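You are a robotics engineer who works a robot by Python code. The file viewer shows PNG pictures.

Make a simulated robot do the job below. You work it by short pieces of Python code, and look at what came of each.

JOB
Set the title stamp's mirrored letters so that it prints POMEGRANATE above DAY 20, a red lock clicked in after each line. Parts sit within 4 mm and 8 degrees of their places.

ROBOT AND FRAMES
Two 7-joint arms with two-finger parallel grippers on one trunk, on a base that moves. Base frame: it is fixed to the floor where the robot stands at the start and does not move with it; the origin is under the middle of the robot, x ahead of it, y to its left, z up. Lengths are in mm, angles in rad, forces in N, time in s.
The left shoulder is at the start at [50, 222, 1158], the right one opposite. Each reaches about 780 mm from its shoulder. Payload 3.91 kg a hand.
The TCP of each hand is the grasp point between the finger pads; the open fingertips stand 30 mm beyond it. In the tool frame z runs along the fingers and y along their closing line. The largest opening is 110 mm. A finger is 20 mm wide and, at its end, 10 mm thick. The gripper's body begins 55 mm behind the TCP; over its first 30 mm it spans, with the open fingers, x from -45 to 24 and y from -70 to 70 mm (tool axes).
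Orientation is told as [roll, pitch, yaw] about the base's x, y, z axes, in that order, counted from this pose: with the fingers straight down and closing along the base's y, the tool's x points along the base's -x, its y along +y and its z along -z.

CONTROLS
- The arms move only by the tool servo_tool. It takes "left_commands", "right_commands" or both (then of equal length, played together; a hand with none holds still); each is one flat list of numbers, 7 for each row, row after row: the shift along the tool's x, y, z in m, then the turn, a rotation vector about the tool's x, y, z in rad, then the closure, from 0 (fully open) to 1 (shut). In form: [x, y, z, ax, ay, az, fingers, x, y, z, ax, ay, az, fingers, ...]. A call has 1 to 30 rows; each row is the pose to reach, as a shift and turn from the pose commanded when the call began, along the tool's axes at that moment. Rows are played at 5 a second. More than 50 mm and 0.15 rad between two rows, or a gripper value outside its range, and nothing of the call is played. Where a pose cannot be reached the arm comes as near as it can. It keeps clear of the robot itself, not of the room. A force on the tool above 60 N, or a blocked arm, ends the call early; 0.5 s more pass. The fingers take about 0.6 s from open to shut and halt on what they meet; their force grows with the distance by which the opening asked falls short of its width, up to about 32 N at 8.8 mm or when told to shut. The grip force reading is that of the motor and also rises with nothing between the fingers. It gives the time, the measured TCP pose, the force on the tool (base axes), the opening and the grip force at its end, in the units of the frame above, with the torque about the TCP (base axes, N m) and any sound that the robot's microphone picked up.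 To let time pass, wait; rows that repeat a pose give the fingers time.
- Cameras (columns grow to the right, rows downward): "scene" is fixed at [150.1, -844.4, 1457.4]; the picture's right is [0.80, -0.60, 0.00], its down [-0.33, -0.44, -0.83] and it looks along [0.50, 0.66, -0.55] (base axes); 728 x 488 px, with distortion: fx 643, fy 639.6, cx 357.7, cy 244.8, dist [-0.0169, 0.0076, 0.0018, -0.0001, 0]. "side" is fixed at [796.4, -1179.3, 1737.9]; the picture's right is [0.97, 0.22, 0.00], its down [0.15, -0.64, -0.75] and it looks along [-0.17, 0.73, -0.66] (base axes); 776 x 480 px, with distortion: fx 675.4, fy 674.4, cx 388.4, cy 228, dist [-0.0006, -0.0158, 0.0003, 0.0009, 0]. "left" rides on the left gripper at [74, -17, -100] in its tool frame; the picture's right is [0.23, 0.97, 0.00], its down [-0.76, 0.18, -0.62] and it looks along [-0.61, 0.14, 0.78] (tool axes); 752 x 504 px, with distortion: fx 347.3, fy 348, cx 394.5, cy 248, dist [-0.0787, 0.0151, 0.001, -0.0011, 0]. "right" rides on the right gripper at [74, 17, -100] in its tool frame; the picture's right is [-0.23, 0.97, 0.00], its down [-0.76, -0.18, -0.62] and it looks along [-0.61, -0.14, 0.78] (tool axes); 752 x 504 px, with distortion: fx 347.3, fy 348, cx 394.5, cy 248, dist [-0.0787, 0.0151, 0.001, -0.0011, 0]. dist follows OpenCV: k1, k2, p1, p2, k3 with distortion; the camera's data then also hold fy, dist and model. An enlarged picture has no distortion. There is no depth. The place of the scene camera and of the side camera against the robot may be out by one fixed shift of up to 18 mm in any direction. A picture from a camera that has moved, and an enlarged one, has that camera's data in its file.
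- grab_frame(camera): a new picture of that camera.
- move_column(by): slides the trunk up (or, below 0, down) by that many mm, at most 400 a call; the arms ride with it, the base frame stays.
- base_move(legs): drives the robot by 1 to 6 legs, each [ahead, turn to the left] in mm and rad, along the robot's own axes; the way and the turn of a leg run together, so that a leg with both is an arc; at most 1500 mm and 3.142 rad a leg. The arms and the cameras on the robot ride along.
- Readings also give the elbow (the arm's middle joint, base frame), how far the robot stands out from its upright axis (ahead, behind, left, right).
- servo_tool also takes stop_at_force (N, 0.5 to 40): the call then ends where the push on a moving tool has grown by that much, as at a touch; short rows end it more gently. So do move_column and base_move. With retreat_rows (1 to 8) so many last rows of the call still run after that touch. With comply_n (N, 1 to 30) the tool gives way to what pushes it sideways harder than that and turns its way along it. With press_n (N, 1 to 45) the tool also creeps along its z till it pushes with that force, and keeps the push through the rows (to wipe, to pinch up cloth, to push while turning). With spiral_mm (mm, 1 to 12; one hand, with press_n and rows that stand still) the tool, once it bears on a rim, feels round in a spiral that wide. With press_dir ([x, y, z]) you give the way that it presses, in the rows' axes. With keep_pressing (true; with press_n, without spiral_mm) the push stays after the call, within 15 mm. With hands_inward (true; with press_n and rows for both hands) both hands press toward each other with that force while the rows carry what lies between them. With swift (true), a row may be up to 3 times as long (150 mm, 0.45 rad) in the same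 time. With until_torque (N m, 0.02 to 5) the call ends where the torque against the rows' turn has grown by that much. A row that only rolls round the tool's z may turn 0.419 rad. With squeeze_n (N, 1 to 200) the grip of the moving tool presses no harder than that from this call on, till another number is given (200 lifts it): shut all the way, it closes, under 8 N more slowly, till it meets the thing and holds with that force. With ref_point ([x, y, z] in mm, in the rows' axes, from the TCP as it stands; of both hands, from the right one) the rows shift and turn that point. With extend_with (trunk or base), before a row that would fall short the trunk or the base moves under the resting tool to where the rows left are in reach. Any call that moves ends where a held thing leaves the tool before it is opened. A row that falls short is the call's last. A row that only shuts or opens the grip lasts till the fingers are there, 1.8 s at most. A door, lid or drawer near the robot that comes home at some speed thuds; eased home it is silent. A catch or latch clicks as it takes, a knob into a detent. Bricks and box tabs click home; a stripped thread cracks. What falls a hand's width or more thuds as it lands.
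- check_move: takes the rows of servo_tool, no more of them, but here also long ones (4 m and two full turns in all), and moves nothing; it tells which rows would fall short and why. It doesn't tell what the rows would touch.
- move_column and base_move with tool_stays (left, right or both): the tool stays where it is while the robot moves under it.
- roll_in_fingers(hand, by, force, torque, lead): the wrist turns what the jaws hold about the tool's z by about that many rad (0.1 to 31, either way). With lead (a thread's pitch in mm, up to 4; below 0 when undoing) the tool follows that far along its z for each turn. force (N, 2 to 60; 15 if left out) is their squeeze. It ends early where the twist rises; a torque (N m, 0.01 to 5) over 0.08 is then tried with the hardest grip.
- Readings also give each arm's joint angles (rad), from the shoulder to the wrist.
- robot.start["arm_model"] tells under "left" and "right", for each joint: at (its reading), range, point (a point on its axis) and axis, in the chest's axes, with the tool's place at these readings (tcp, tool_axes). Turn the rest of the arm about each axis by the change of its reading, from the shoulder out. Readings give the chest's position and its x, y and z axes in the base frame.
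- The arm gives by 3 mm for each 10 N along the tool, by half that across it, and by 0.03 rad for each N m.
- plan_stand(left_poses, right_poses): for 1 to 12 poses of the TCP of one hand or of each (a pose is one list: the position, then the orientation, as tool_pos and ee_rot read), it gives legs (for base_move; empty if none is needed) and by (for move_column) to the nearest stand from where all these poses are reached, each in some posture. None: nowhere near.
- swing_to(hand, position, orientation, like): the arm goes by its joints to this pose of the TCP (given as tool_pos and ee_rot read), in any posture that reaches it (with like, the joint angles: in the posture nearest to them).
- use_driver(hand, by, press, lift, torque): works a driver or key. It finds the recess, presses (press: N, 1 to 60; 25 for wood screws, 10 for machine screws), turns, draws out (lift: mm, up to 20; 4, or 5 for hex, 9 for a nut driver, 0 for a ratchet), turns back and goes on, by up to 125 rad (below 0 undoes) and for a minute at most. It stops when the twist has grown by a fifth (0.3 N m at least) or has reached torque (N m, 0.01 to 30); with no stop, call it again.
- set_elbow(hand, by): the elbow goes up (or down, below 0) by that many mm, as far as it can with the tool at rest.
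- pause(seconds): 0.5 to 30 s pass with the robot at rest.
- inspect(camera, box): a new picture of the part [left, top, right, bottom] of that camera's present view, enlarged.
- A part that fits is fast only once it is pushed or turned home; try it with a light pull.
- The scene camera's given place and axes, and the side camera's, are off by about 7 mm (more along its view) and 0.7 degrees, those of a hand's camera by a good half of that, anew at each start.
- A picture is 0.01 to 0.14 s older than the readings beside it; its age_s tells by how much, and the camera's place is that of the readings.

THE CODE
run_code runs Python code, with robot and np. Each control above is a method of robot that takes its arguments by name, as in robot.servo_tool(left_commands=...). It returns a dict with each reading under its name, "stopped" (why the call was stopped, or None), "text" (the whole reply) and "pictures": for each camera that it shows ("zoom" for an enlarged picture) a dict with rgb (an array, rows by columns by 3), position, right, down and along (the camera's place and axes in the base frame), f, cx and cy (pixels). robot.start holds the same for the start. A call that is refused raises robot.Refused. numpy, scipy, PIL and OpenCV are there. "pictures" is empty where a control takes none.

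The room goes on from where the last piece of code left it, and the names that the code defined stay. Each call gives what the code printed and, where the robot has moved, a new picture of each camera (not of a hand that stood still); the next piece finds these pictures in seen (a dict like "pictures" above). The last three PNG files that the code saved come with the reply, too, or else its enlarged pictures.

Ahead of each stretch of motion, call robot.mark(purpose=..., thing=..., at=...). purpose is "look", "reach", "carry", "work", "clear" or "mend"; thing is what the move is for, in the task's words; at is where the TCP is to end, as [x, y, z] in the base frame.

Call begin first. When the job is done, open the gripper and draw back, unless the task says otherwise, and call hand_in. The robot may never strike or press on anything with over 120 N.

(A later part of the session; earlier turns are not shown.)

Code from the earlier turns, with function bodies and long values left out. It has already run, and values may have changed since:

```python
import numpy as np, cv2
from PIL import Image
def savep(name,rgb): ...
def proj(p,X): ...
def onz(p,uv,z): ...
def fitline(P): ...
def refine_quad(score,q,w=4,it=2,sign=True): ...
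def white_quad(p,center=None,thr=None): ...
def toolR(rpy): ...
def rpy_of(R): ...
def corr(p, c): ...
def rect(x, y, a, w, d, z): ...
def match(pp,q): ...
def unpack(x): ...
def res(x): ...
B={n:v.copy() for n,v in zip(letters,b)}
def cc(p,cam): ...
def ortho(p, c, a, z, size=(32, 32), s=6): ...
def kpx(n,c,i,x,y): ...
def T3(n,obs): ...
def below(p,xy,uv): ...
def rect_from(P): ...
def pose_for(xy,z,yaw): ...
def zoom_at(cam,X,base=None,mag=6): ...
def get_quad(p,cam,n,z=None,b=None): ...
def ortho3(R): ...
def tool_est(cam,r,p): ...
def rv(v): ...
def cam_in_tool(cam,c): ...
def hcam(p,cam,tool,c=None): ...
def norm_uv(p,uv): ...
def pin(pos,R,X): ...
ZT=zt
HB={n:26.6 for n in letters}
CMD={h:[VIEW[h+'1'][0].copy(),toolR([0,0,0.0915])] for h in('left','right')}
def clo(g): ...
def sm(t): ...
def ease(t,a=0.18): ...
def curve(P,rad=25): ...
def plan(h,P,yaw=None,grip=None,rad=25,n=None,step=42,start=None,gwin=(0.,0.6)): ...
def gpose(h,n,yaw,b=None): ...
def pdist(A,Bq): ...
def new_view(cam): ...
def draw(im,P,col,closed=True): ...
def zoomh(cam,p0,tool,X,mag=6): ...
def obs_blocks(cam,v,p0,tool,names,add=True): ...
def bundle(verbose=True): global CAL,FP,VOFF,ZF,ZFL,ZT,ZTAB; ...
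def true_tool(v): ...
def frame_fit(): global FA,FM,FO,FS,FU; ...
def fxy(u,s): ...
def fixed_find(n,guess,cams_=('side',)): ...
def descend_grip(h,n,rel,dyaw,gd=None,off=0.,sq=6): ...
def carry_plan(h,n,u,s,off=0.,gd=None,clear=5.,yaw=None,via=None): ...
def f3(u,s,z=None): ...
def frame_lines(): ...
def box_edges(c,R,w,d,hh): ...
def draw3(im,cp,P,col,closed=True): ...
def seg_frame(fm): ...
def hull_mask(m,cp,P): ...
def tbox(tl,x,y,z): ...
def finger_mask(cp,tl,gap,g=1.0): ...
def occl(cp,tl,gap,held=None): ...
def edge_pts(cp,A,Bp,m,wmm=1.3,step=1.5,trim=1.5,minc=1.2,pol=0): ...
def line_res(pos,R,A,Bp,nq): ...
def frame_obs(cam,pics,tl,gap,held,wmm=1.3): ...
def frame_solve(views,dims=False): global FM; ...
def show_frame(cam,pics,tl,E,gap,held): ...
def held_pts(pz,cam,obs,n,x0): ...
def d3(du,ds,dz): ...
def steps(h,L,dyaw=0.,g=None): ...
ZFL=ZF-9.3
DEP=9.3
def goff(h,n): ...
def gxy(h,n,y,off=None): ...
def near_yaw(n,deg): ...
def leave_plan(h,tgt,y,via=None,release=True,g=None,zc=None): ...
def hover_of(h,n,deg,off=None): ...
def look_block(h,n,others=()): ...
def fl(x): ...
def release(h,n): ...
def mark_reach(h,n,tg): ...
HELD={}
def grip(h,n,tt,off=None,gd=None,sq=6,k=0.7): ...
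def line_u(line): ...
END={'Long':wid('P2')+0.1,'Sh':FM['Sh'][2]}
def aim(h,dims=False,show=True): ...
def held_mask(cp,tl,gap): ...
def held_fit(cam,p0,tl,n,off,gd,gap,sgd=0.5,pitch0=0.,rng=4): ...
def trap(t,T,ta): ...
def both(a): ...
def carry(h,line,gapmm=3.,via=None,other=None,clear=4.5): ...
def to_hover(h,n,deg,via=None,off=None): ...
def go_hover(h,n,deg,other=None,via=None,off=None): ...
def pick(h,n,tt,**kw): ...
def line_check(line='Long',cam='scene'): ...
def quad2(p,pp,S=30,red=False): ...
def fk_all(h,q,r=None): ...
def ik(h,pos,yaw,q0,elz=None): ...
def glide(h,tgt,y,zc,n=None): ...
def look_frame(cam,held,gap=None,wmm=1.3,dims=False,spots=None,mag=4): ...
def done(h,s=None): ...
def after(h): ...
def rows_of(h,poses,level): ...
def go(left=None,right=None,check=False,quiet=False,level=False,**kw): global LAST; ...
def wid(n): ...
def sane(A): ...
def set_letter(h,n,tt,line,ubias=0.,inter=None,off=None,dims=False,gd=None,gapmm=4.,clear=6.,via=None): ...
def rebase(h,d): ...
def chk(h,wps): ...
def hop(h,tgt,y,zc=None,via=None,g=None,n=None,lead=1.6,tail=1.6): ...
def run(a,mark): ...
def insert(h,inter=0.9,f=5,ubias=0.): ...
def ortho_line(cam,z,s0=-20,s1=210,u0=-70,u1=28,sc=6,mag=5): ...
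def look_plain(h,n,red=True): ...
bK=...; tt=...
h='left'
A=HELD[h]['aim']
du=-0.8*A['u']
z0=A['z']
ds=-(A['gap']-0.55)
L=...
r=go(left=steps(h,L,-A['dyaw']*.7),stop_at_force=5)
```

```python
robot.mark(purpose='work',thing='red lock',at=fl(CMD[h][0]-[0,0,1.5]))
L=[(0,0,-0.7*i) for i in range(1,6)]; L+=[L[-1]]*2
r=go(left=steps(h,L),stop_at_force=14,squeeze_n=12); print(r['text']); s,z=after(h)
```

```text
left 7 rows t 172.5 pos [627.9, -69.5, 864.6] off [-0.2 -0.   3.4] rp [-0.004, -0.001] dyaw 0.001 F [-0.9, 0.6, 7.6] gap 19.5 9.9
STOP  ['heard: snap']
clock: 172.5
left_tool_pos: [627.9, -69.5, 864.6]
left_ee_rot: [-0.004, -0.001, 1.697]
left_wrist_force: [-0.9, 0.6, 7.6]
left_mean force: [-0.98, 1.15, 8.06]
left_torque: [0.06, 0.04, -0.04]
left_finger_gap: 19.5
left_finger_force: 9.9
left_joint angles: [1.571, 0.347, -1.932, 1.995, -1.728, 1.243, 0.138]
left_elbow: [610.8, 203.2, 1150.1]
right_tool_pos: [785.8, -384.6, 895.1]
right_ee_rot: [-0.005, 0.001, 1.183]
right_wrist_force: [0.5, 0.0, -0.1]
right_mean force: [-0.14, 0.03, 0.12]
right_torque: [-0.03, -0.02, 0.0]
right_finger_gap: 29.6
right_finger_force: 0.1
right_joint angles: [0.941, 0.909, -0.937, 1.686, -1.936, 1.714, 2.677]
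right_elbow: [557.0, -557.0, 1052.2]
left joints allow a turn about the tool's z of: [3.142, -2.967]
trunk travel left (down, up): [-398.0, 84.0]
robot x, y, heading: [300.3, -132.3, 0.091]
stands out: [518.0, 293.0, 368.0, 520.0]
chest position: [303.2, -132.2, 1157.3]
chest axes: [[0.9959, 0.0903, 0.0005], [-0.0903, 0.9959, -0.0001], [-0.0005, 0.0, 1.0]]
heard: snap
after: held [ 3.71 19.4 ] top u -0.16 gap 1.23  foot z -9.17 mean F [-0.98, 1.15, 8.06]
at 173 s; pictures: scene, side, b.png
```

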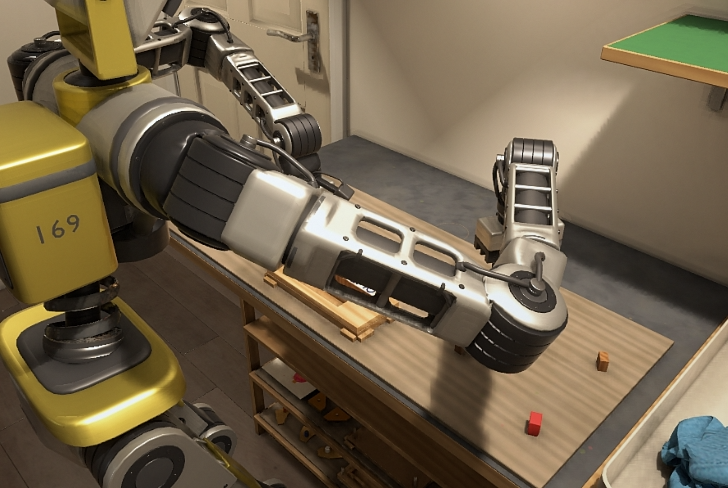

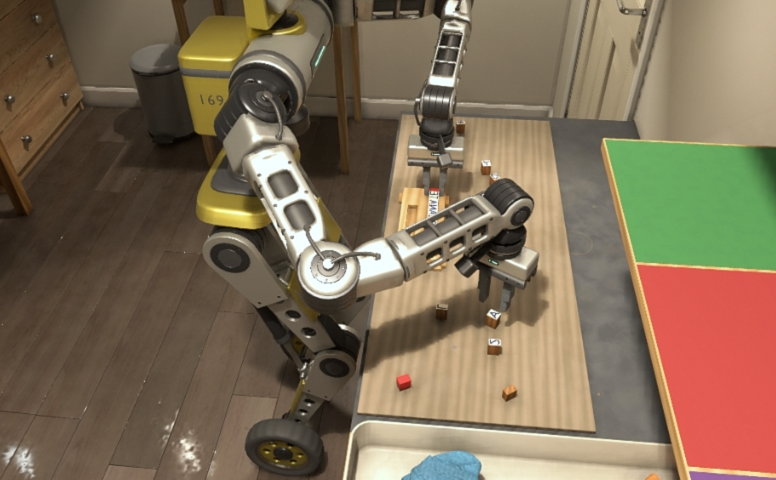

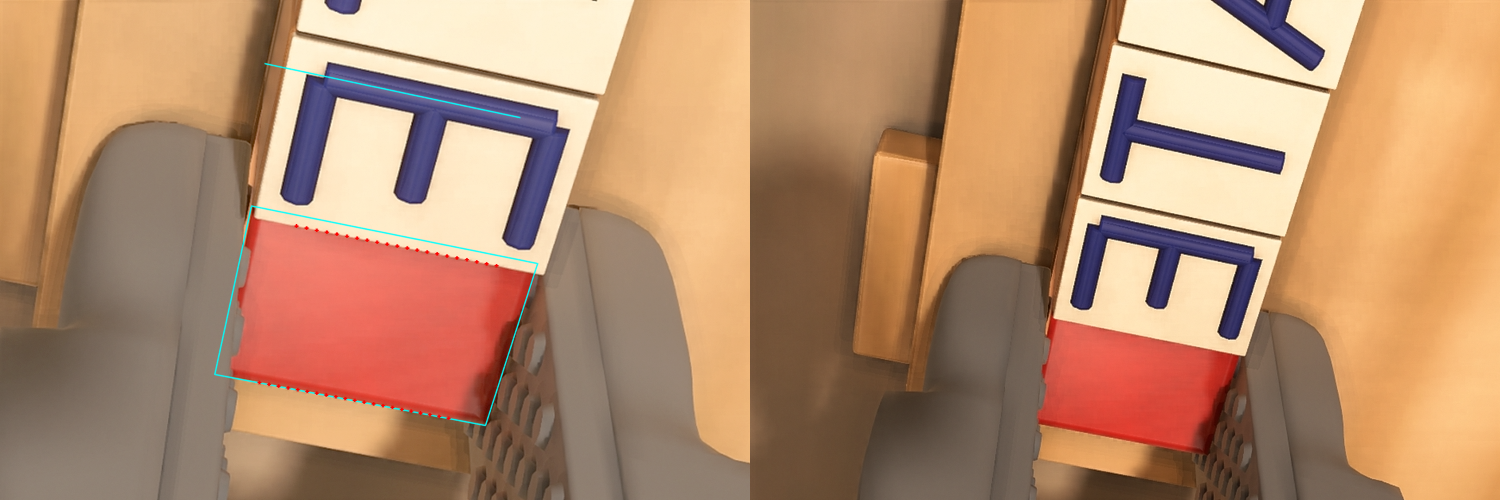

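```python
robot.mark(purpose='work',thing='red lock',at=fl(CMD[h][0]+[0,0,4.2]))
L=[(0,0,2.0),(0,0,3.3),(0,0,4.3)]; L+=[L[-1]]*3
r=go(left=steps(h,L)); print(r['left_mean force']); s,z=after(h)
```

```text
left 6 rows t 173.8 pos [627.8, -69.5, 865.1] off [-0.3 -0.  -0.4] rp [-0.001, -0.001] dyaw 0.001 F [0.4, 0.4, -2.4] gap 19.5 9.7
[0.0, -0.45, -2.12]
after: held [ 3.71 19.41] top u -0.12 gap 1.23  foot z -9.17 mean F [0.0, -0.45, -2.12]
at 174 s; pictures: scene, side, b.png
```

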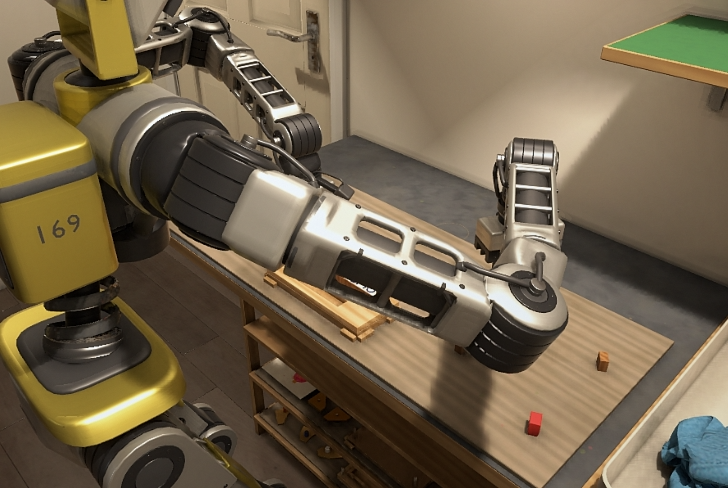

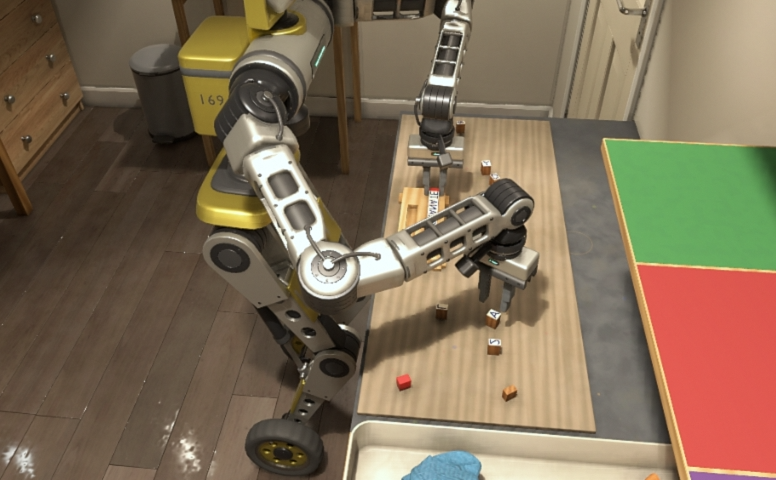

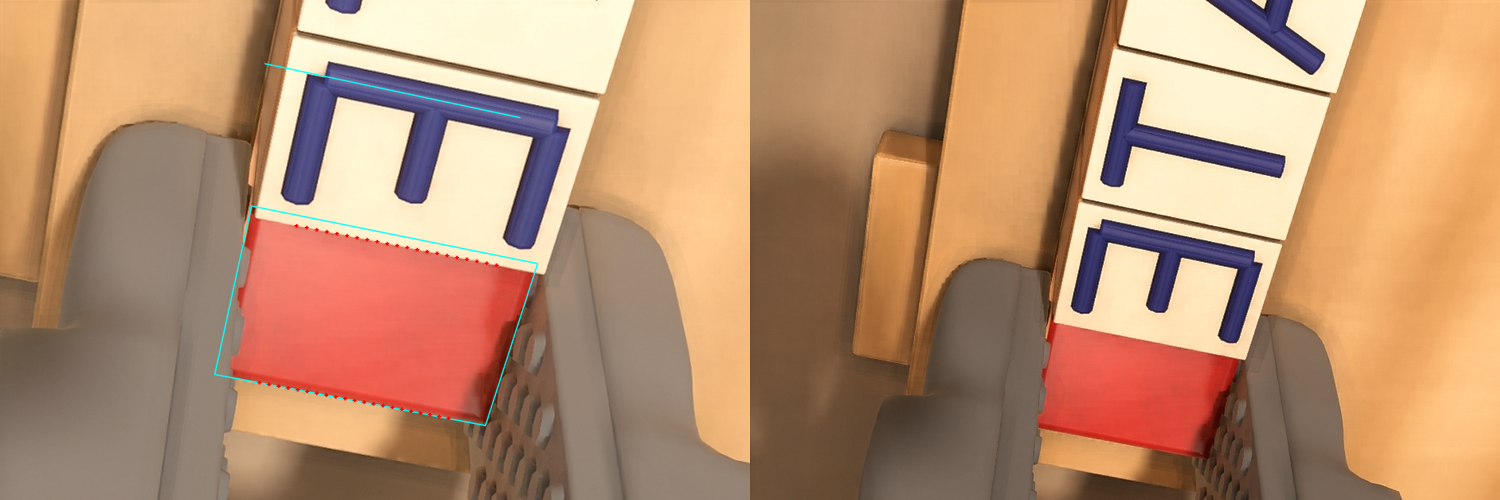

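```python
done('left'); END['Sh']=FM['Sh'][2]
r=go_hover('left','D',33.9)
if r:
    tt=look_block('left','D',['Y']); savep('h.png',np.array(Image.open('a.png')))
    if pick('left','D',tt,off=1.0):
        r=carry('left','Sh',gapmm=4,clear=6)
        if r: A,p0,t2=aim('left')
```

```text
left 12 rows t 177.3 pos [749.3, 19.0, 894.6] off [-0.7  1.4 -0.9] rp [0.001, 0.003] dyaw 0.000 F [-0.6, -0.4, 0.4] gap 30.4 0.1
D in tool [ 3.71 -0.95 58.57] actual-cmd [ 0.21  1.5  -1.19] voff [-0.32  0.41  0.19] ZT 835.81
left 6 rows t 179.4 pos [748.8, 17.4, 851.8] off [ 0.6  1.7 -1.2] rp [0.001, 0.002] dyaw 0.002 F [-0.9, -0.7, 0.4] gap 19.4 3.9
held: planned 1.00 16.38 seen [-2.71 16.38] [-0.    0.12]
left 13 rows t 182.5 pos [602.5, -205.1, 881.2] off [-0.2  1.  -0. ] rp [0.002, -0.001] dyaw -0.005 F [-0.4, 0.4, -0.6] gap 19.4 4.3
D held [ 1.05 16.26] [-0.69 -0.03] | u -0.27 gap 2.55 z 5.33 dyaw -0.06 | voff [ 0.41  1.22 -0.36] [ 0.53 -0.86  1.84] act-cmd [-0.71  2.13 -0.5 ] {'T0': 58, 'Sh0': 6, 'Sh1': 15, 'Sh2': 30, 'T1': 41}
at 182 s; pictures: scene, left, side, h.png, g.png, a.png
```

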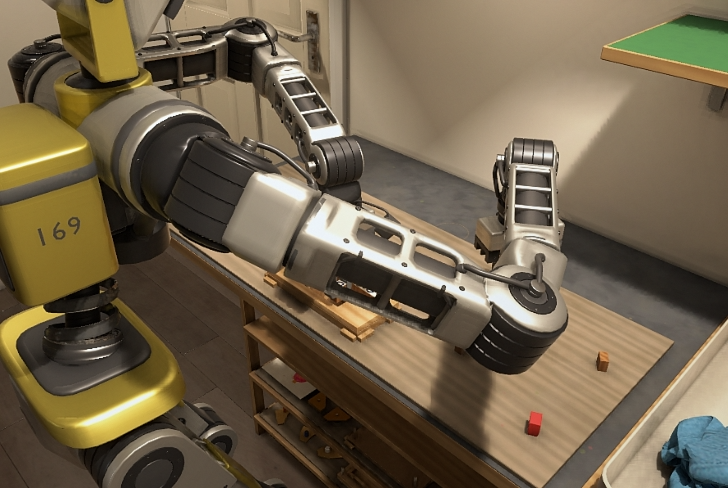

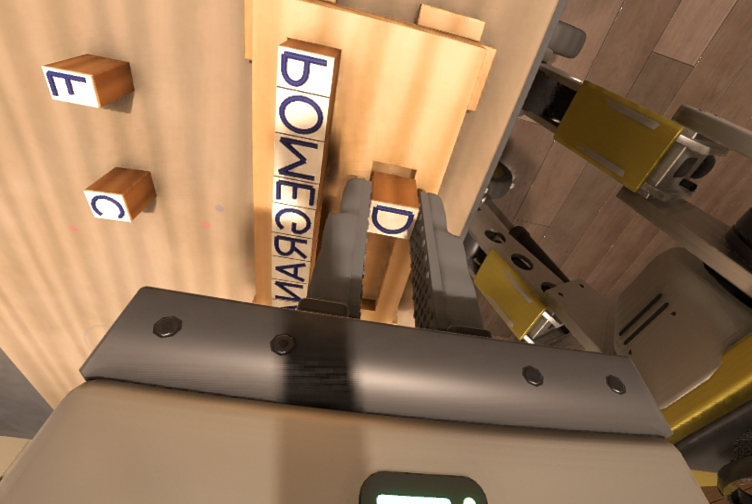

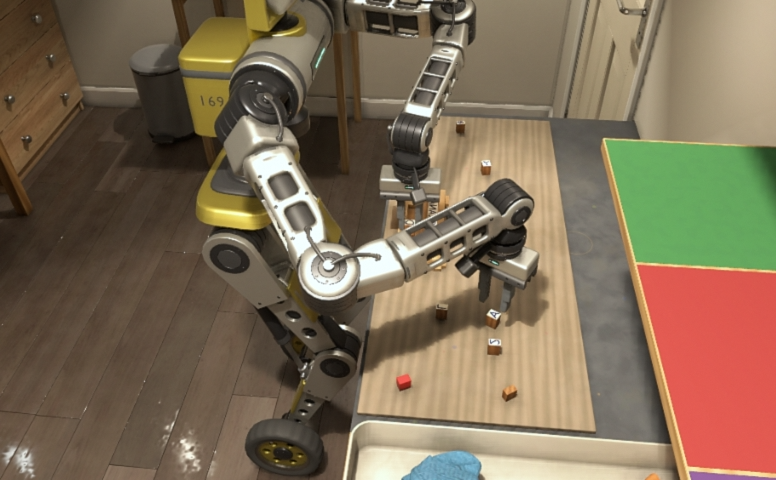

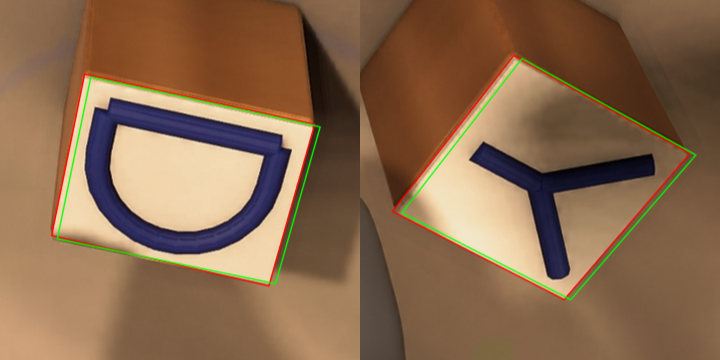

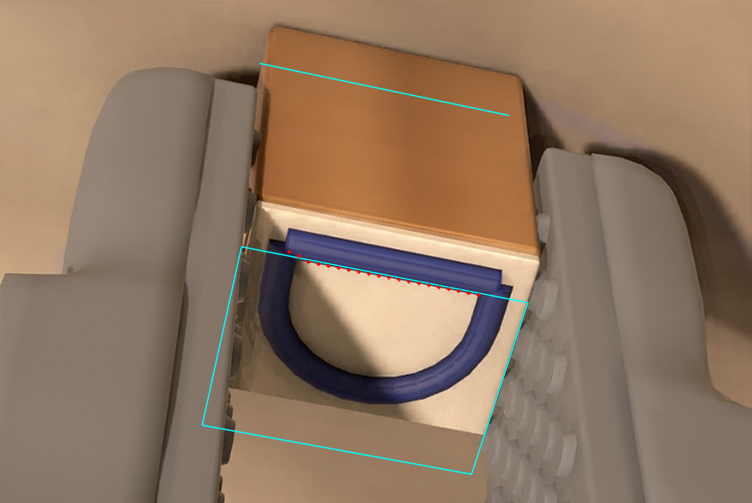

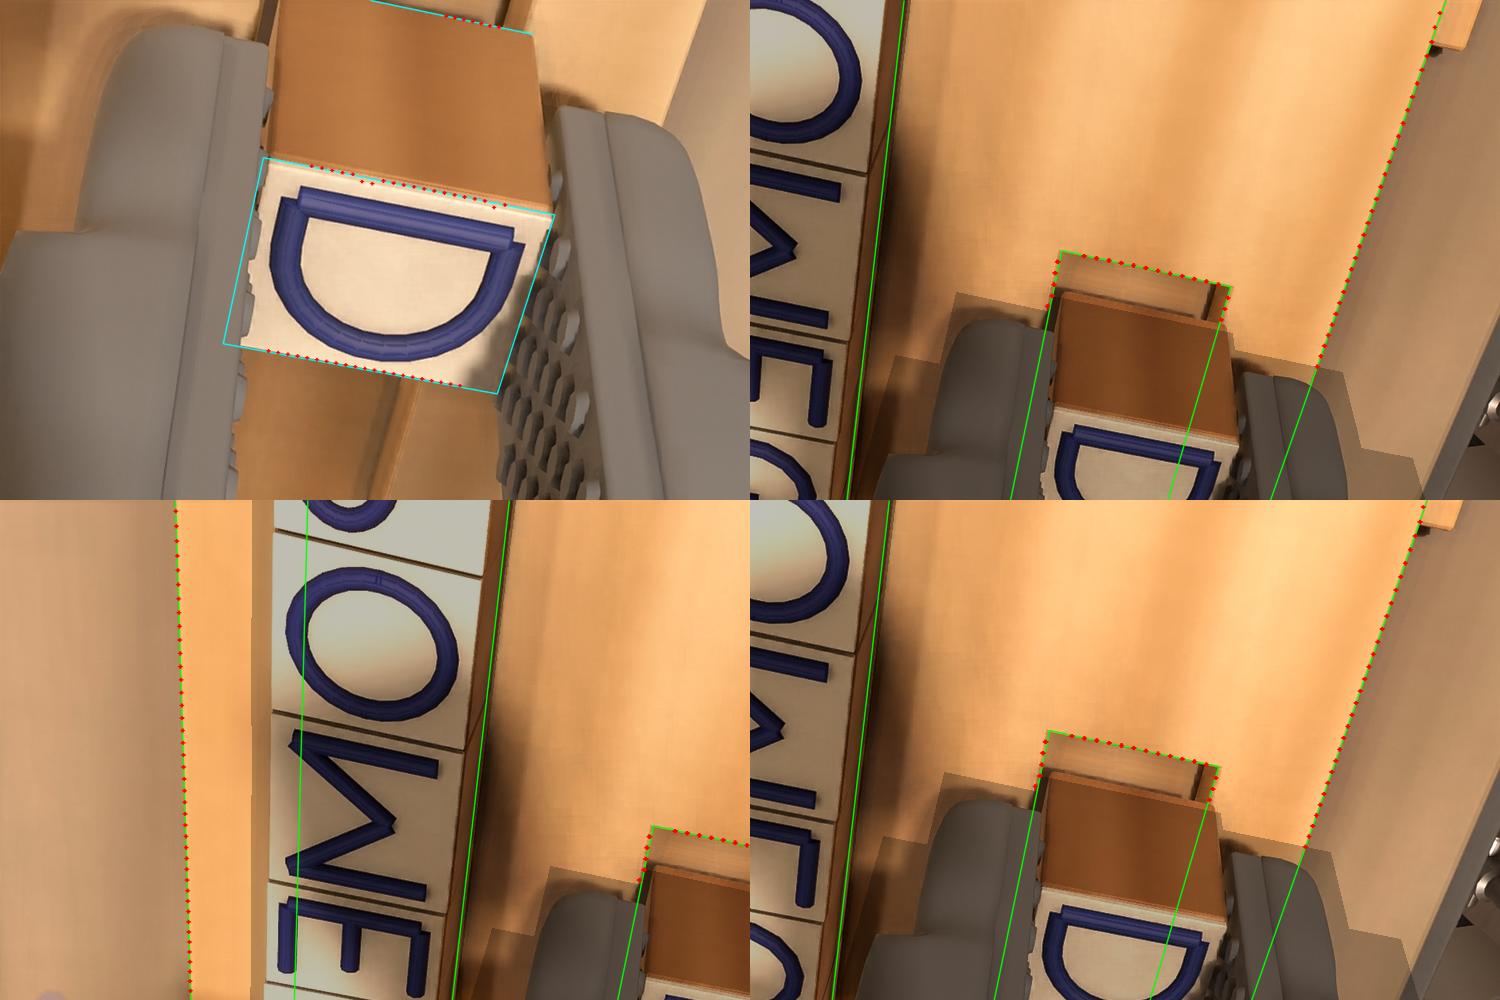

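```python
HELD['left']['off']=1.05
def pick(h,n,tt,**kw):
    r,p0,tool=grip(h,n,tt,**kw); H=HELD[h]
    if not 18.5<r[h+'_finger_gap']<20.6: print('BAD GRIP'); return False
    x,im,pz=held_fit(h,p0,tool,n,H['off'],H['gd'],r[h+'_finger_gap'],rng=2.2); savep('g.png',im)
    print('held: planned %.2f %.2f'%(H['off'],H['gd']),'seen',x[:2],np.degrees(x[2:]))
    H.update(off=x[0],gd=(x[1]+H['gd'])/2); return True
_hf=held_fit
def held_fit(cam,p0,tl,n,off,gd,gap,sgd=0.5,pitch0=0.,rng=1.5): return _hf(cam,p0,tl,n,off,gd,gap,sgd,pitch0,rng)
r=insert('left',inter=0.8,ubias=0.1); s,z=after('left')
```

```text
left 11 rows t 184.8 pos [605.2, -207.6, 866.3] off [ 1.7  1.8 -0.5] rp [0.002, -0.006] dyaw -0.001 F [-0.4, 2.8, 0.0] gap 19.4 5.1
after: held [ 0.91 16.26] top u 0.53 gap -0.05  foot z -8.46 mean F [-0.82, 2.31, 0.15]
at 185 s; pictures: scene, left, side, b.png
```

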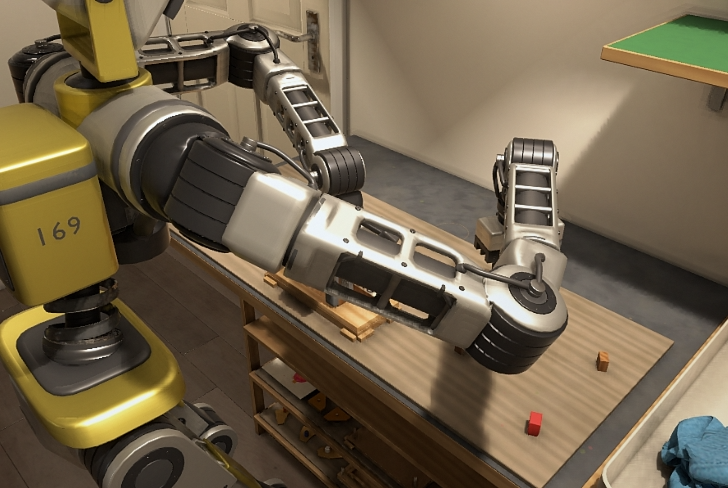

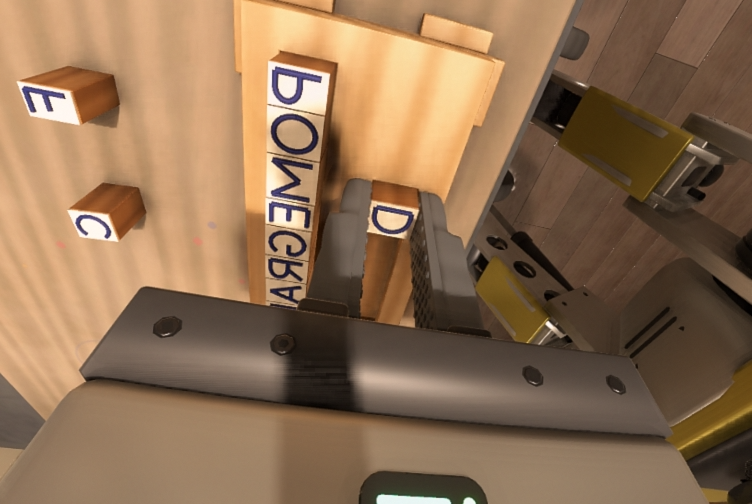

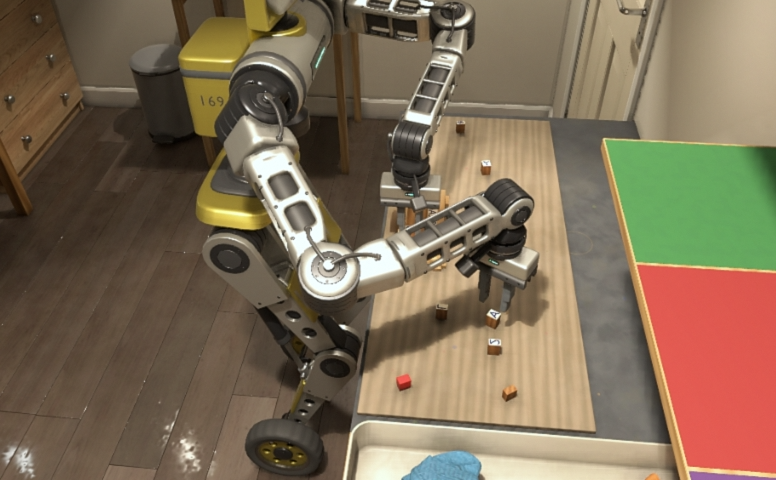

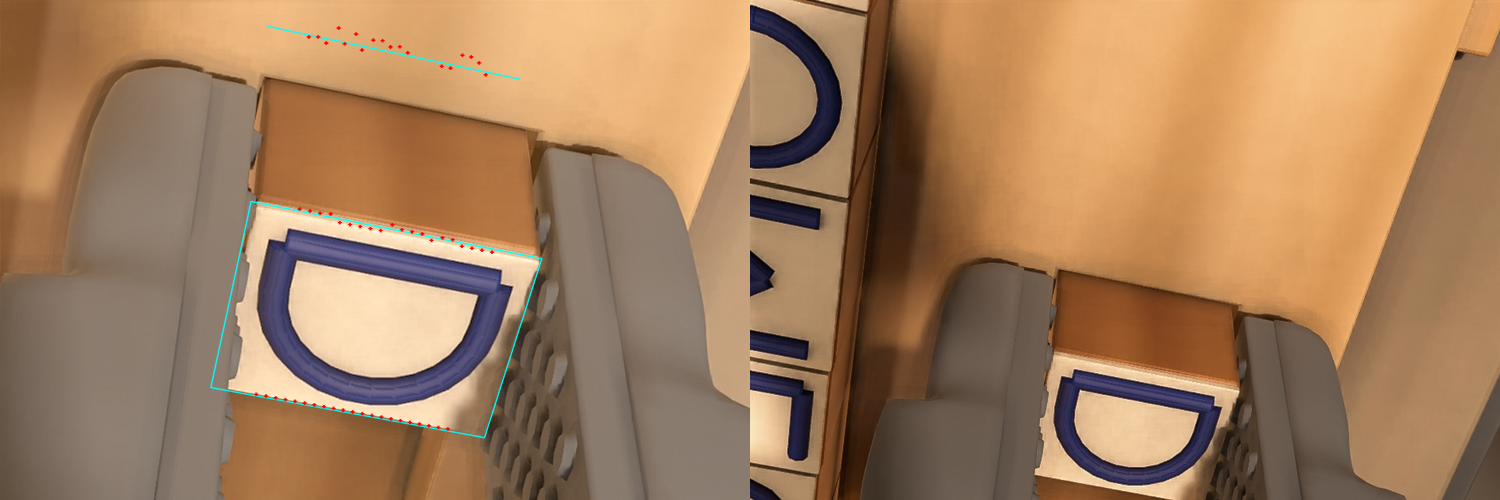

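```python
done('left'); rebase('left',[0,1.2,-0.5])
r=go_hover('left','Y',197.8)
if r:
    tt=look_block('right','A3',[]); savep('h.png',np.array(Image.open('a.png')))
    ok=set_letter('right','A3',tt,'Sh',inter=1.5,gapmm=4.5)
```

```text
left 16 rows t 189.2 pos [721.0, 60.7, 894.7] off [-0.6 -0.2 -0.8] rp [0.0, 0.002] dyaw -0.000 F [0.4, 0.5, 0.0] gap 29.6 0.0
A3 in tool [-2.91 -0.5  59.67] actual-cmd [-1.1  -0.16 -0.46] voff [0.96 0.23 0.27] ZT 835.72
right 6 rows t 191.3 pos [788.5, -384.3, 851.4] off [ 1.1 -0.9 -0.8] rp [-0.003, 0.001] dyaw -0.000 F [-0.1, 0.6, 0.0] gap 19.5 6.7
held: planned -2.33 16.03 seen [-2.35 16.41] [-0.54  0.06]
right 22 rows t 196.1 pos [601.2, -183.2, 879.4] off [ 1.3  1.1 -1.9] rp [0.003, -0.002] dyaw 0.004 F [0.1, 0.0, 1.2] gap 19.5 6.2
A3 held [-2.18 16.28] [-1.04 -0.08] | u 1.37 gap 4.16 z 4.20 dyaw 0.28 | voff [-0.03 -0.14 -0.42] [-0.34 -1.11  0.72] act-cmd [ 1.18  0.23 -1.74] {'T0': 60, 'Sh0': 49, 'Sh1': 77, 'T1': 40, 'Sh3': 12}
right 12 rows t 198.7 pos [600.0, -191.1, 867.3] off [ 0.4 -1.  -0.7] rp [0.0, 0.002] dyaw 0.006 F [-0.1, 1.1, -1.1] gap 19.5 7.0
after: held [-2.21 16.36] top u -0.39 gap -1.84  foot z -8.93 mean F [0.2, 2.43, -0.54]
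at 199 s; pictures: scene, right, left, side, g.png, a.png, b.png
```

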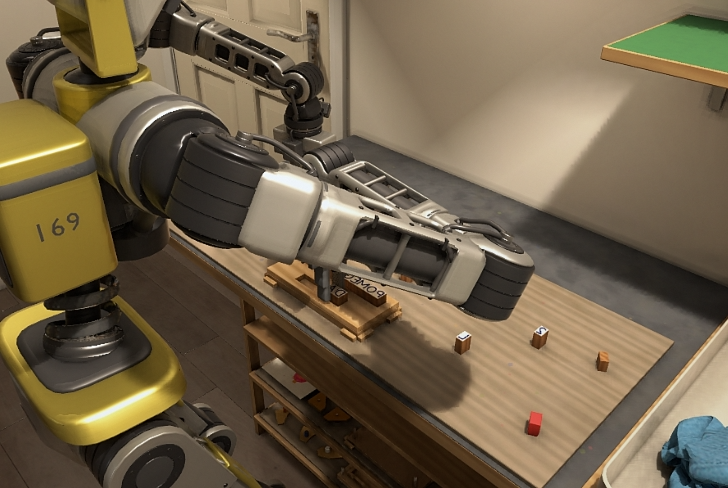

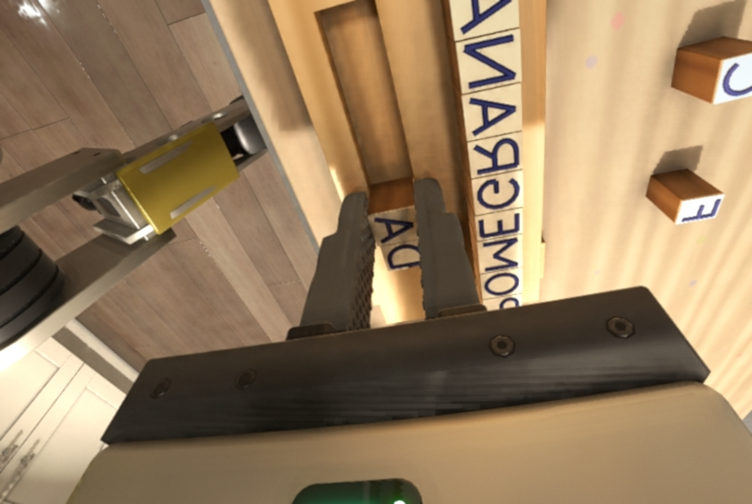

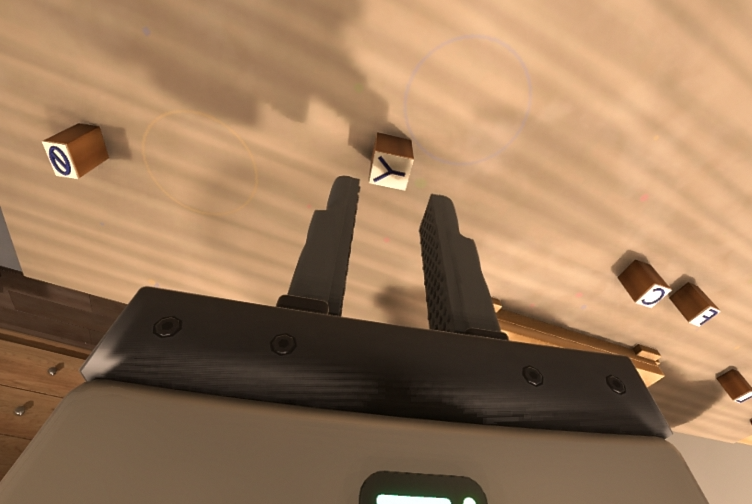

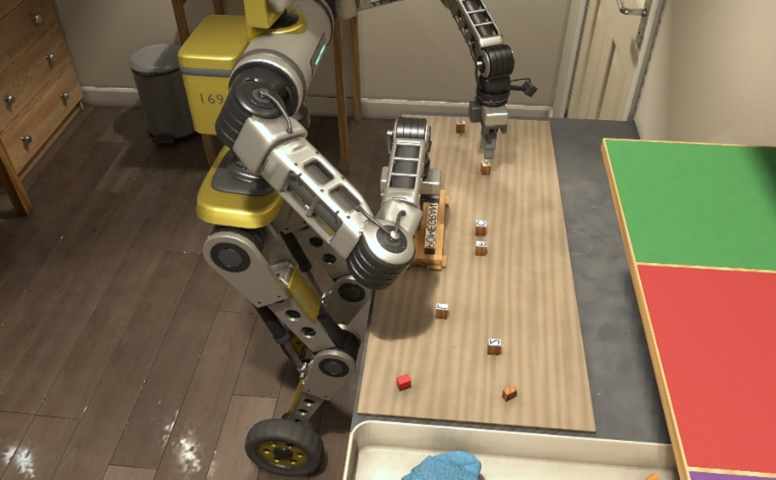

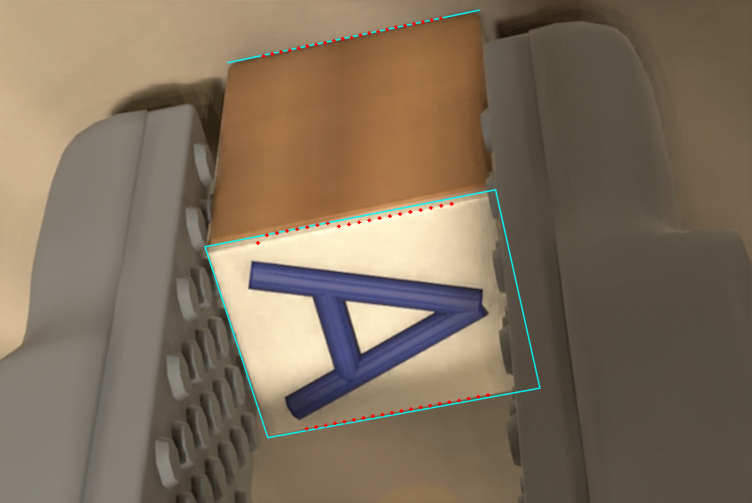

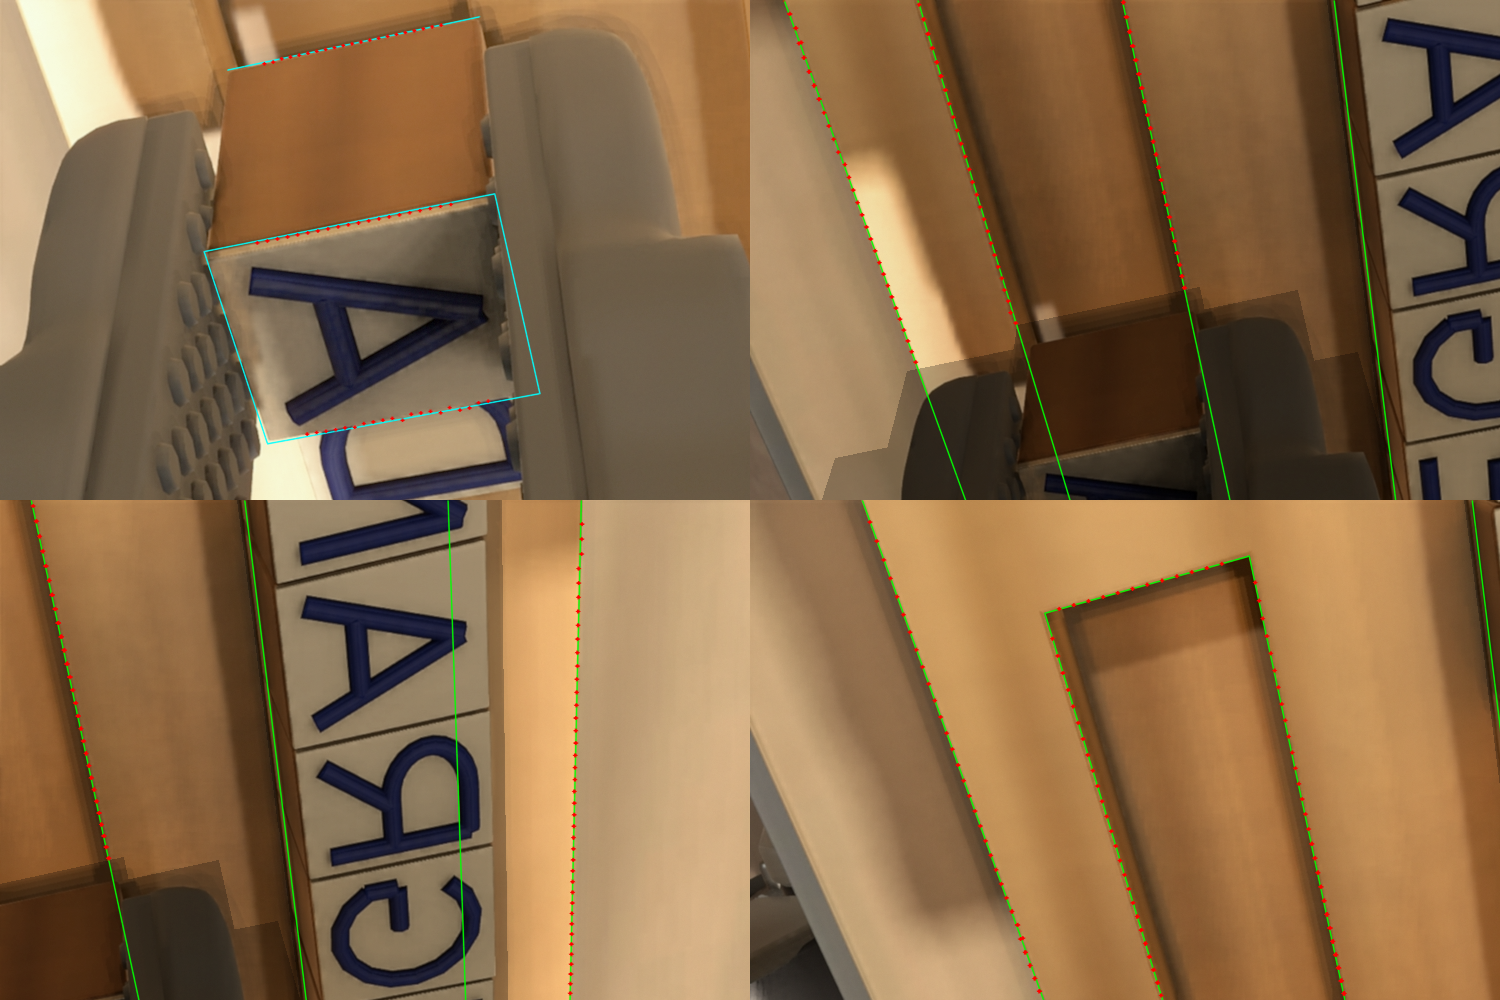

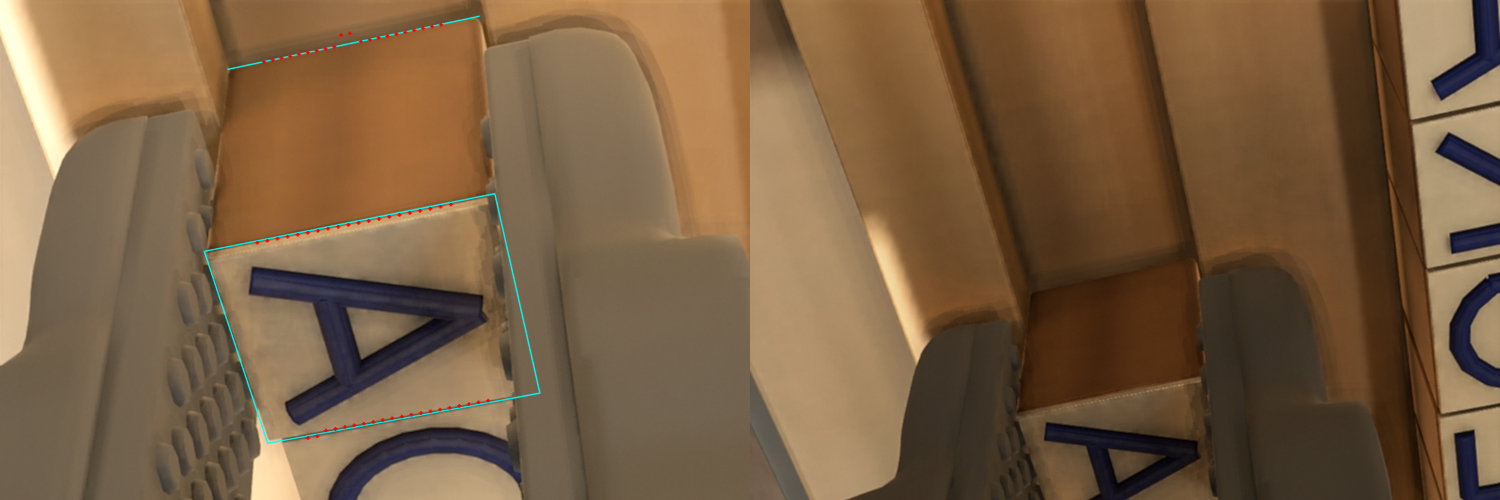

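```python
done('right')
r=go_hover('right','SP',-49.6)
if r:
    print(r['right_joint angles'],r['right_elbow'])
    tt=look_block('left','Y',[]); savep('h.png',np.array(Image.open('a.png')))
    ok=set_letter('left','Y',tt,'Sh',inter=1.0,gapmm=4)
```

```text
right 13 rows t 202.5 pos [827.2, -524.4, 888.3] off [ 0.4 -0.1 -0.1] rp [0.002, -0.003] dyaw 0.002 F [0.2, 0.7, -0.1] gap 29.4 0.0
[1.185, 1.068, -1.26, 1.286, -1.74, 1.487, -1.995] [544.2, -585.3, 1104.5]
Y in tool [ 2.17 -0.81 59.24] actual-cmd [-0.53 -0.71 -0.55] voff [ 0.23 -0.09 -0.18] ZT 835.72
left 6 rows t 204.8 pos [722.5, 59.9, 851.9] off [ 0.6 -1.8 -0.4] rp [-0.001, 0.003] dyaw -0.001 F [-0.1, 0.0, -0.1] gap 19.6 5.6
held: planned 1.58 16.41 seen [ 1.62 16.07] [-0.83 -0.06]
left 18 rows t 208.8 pos [598.3, -169.1, 880.1] off [ 0.5 -0.6 -0.9] rp [0.001, -0.001] dyaw 0.003 F [0.1, -0.8, -0.4] gap 19.6 6.7
Y held [ 1.52 16.08] [-0.02  0.01] | u 0.62 gap 2.96 z 5.34 dyaw 0.32 | voff [-0.16 -0.02 -0.66] [0.72 0.06 1.85] act-cmd [ 0.6  -0.9  -0.52] {'T0': 30, 'T1': 40, 'Sh0': 6}
left 11 rows t 211.2 pos [597.9, -172.9, 866.7] off [ 0.1 -0.4  0.1] rp [0.0, 0.0] dyaw -0.001 F [1.1, 0.2, 0.7] gap 19.6 6.4
after: held [ 1.41 16.12] top u -0.27 gap -0.16  foot z -8.92 mean F [0.61, -0.02, -0.06]
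at 211 s; pictures: scene, right, left, side, g.png, a.png, b.png
```

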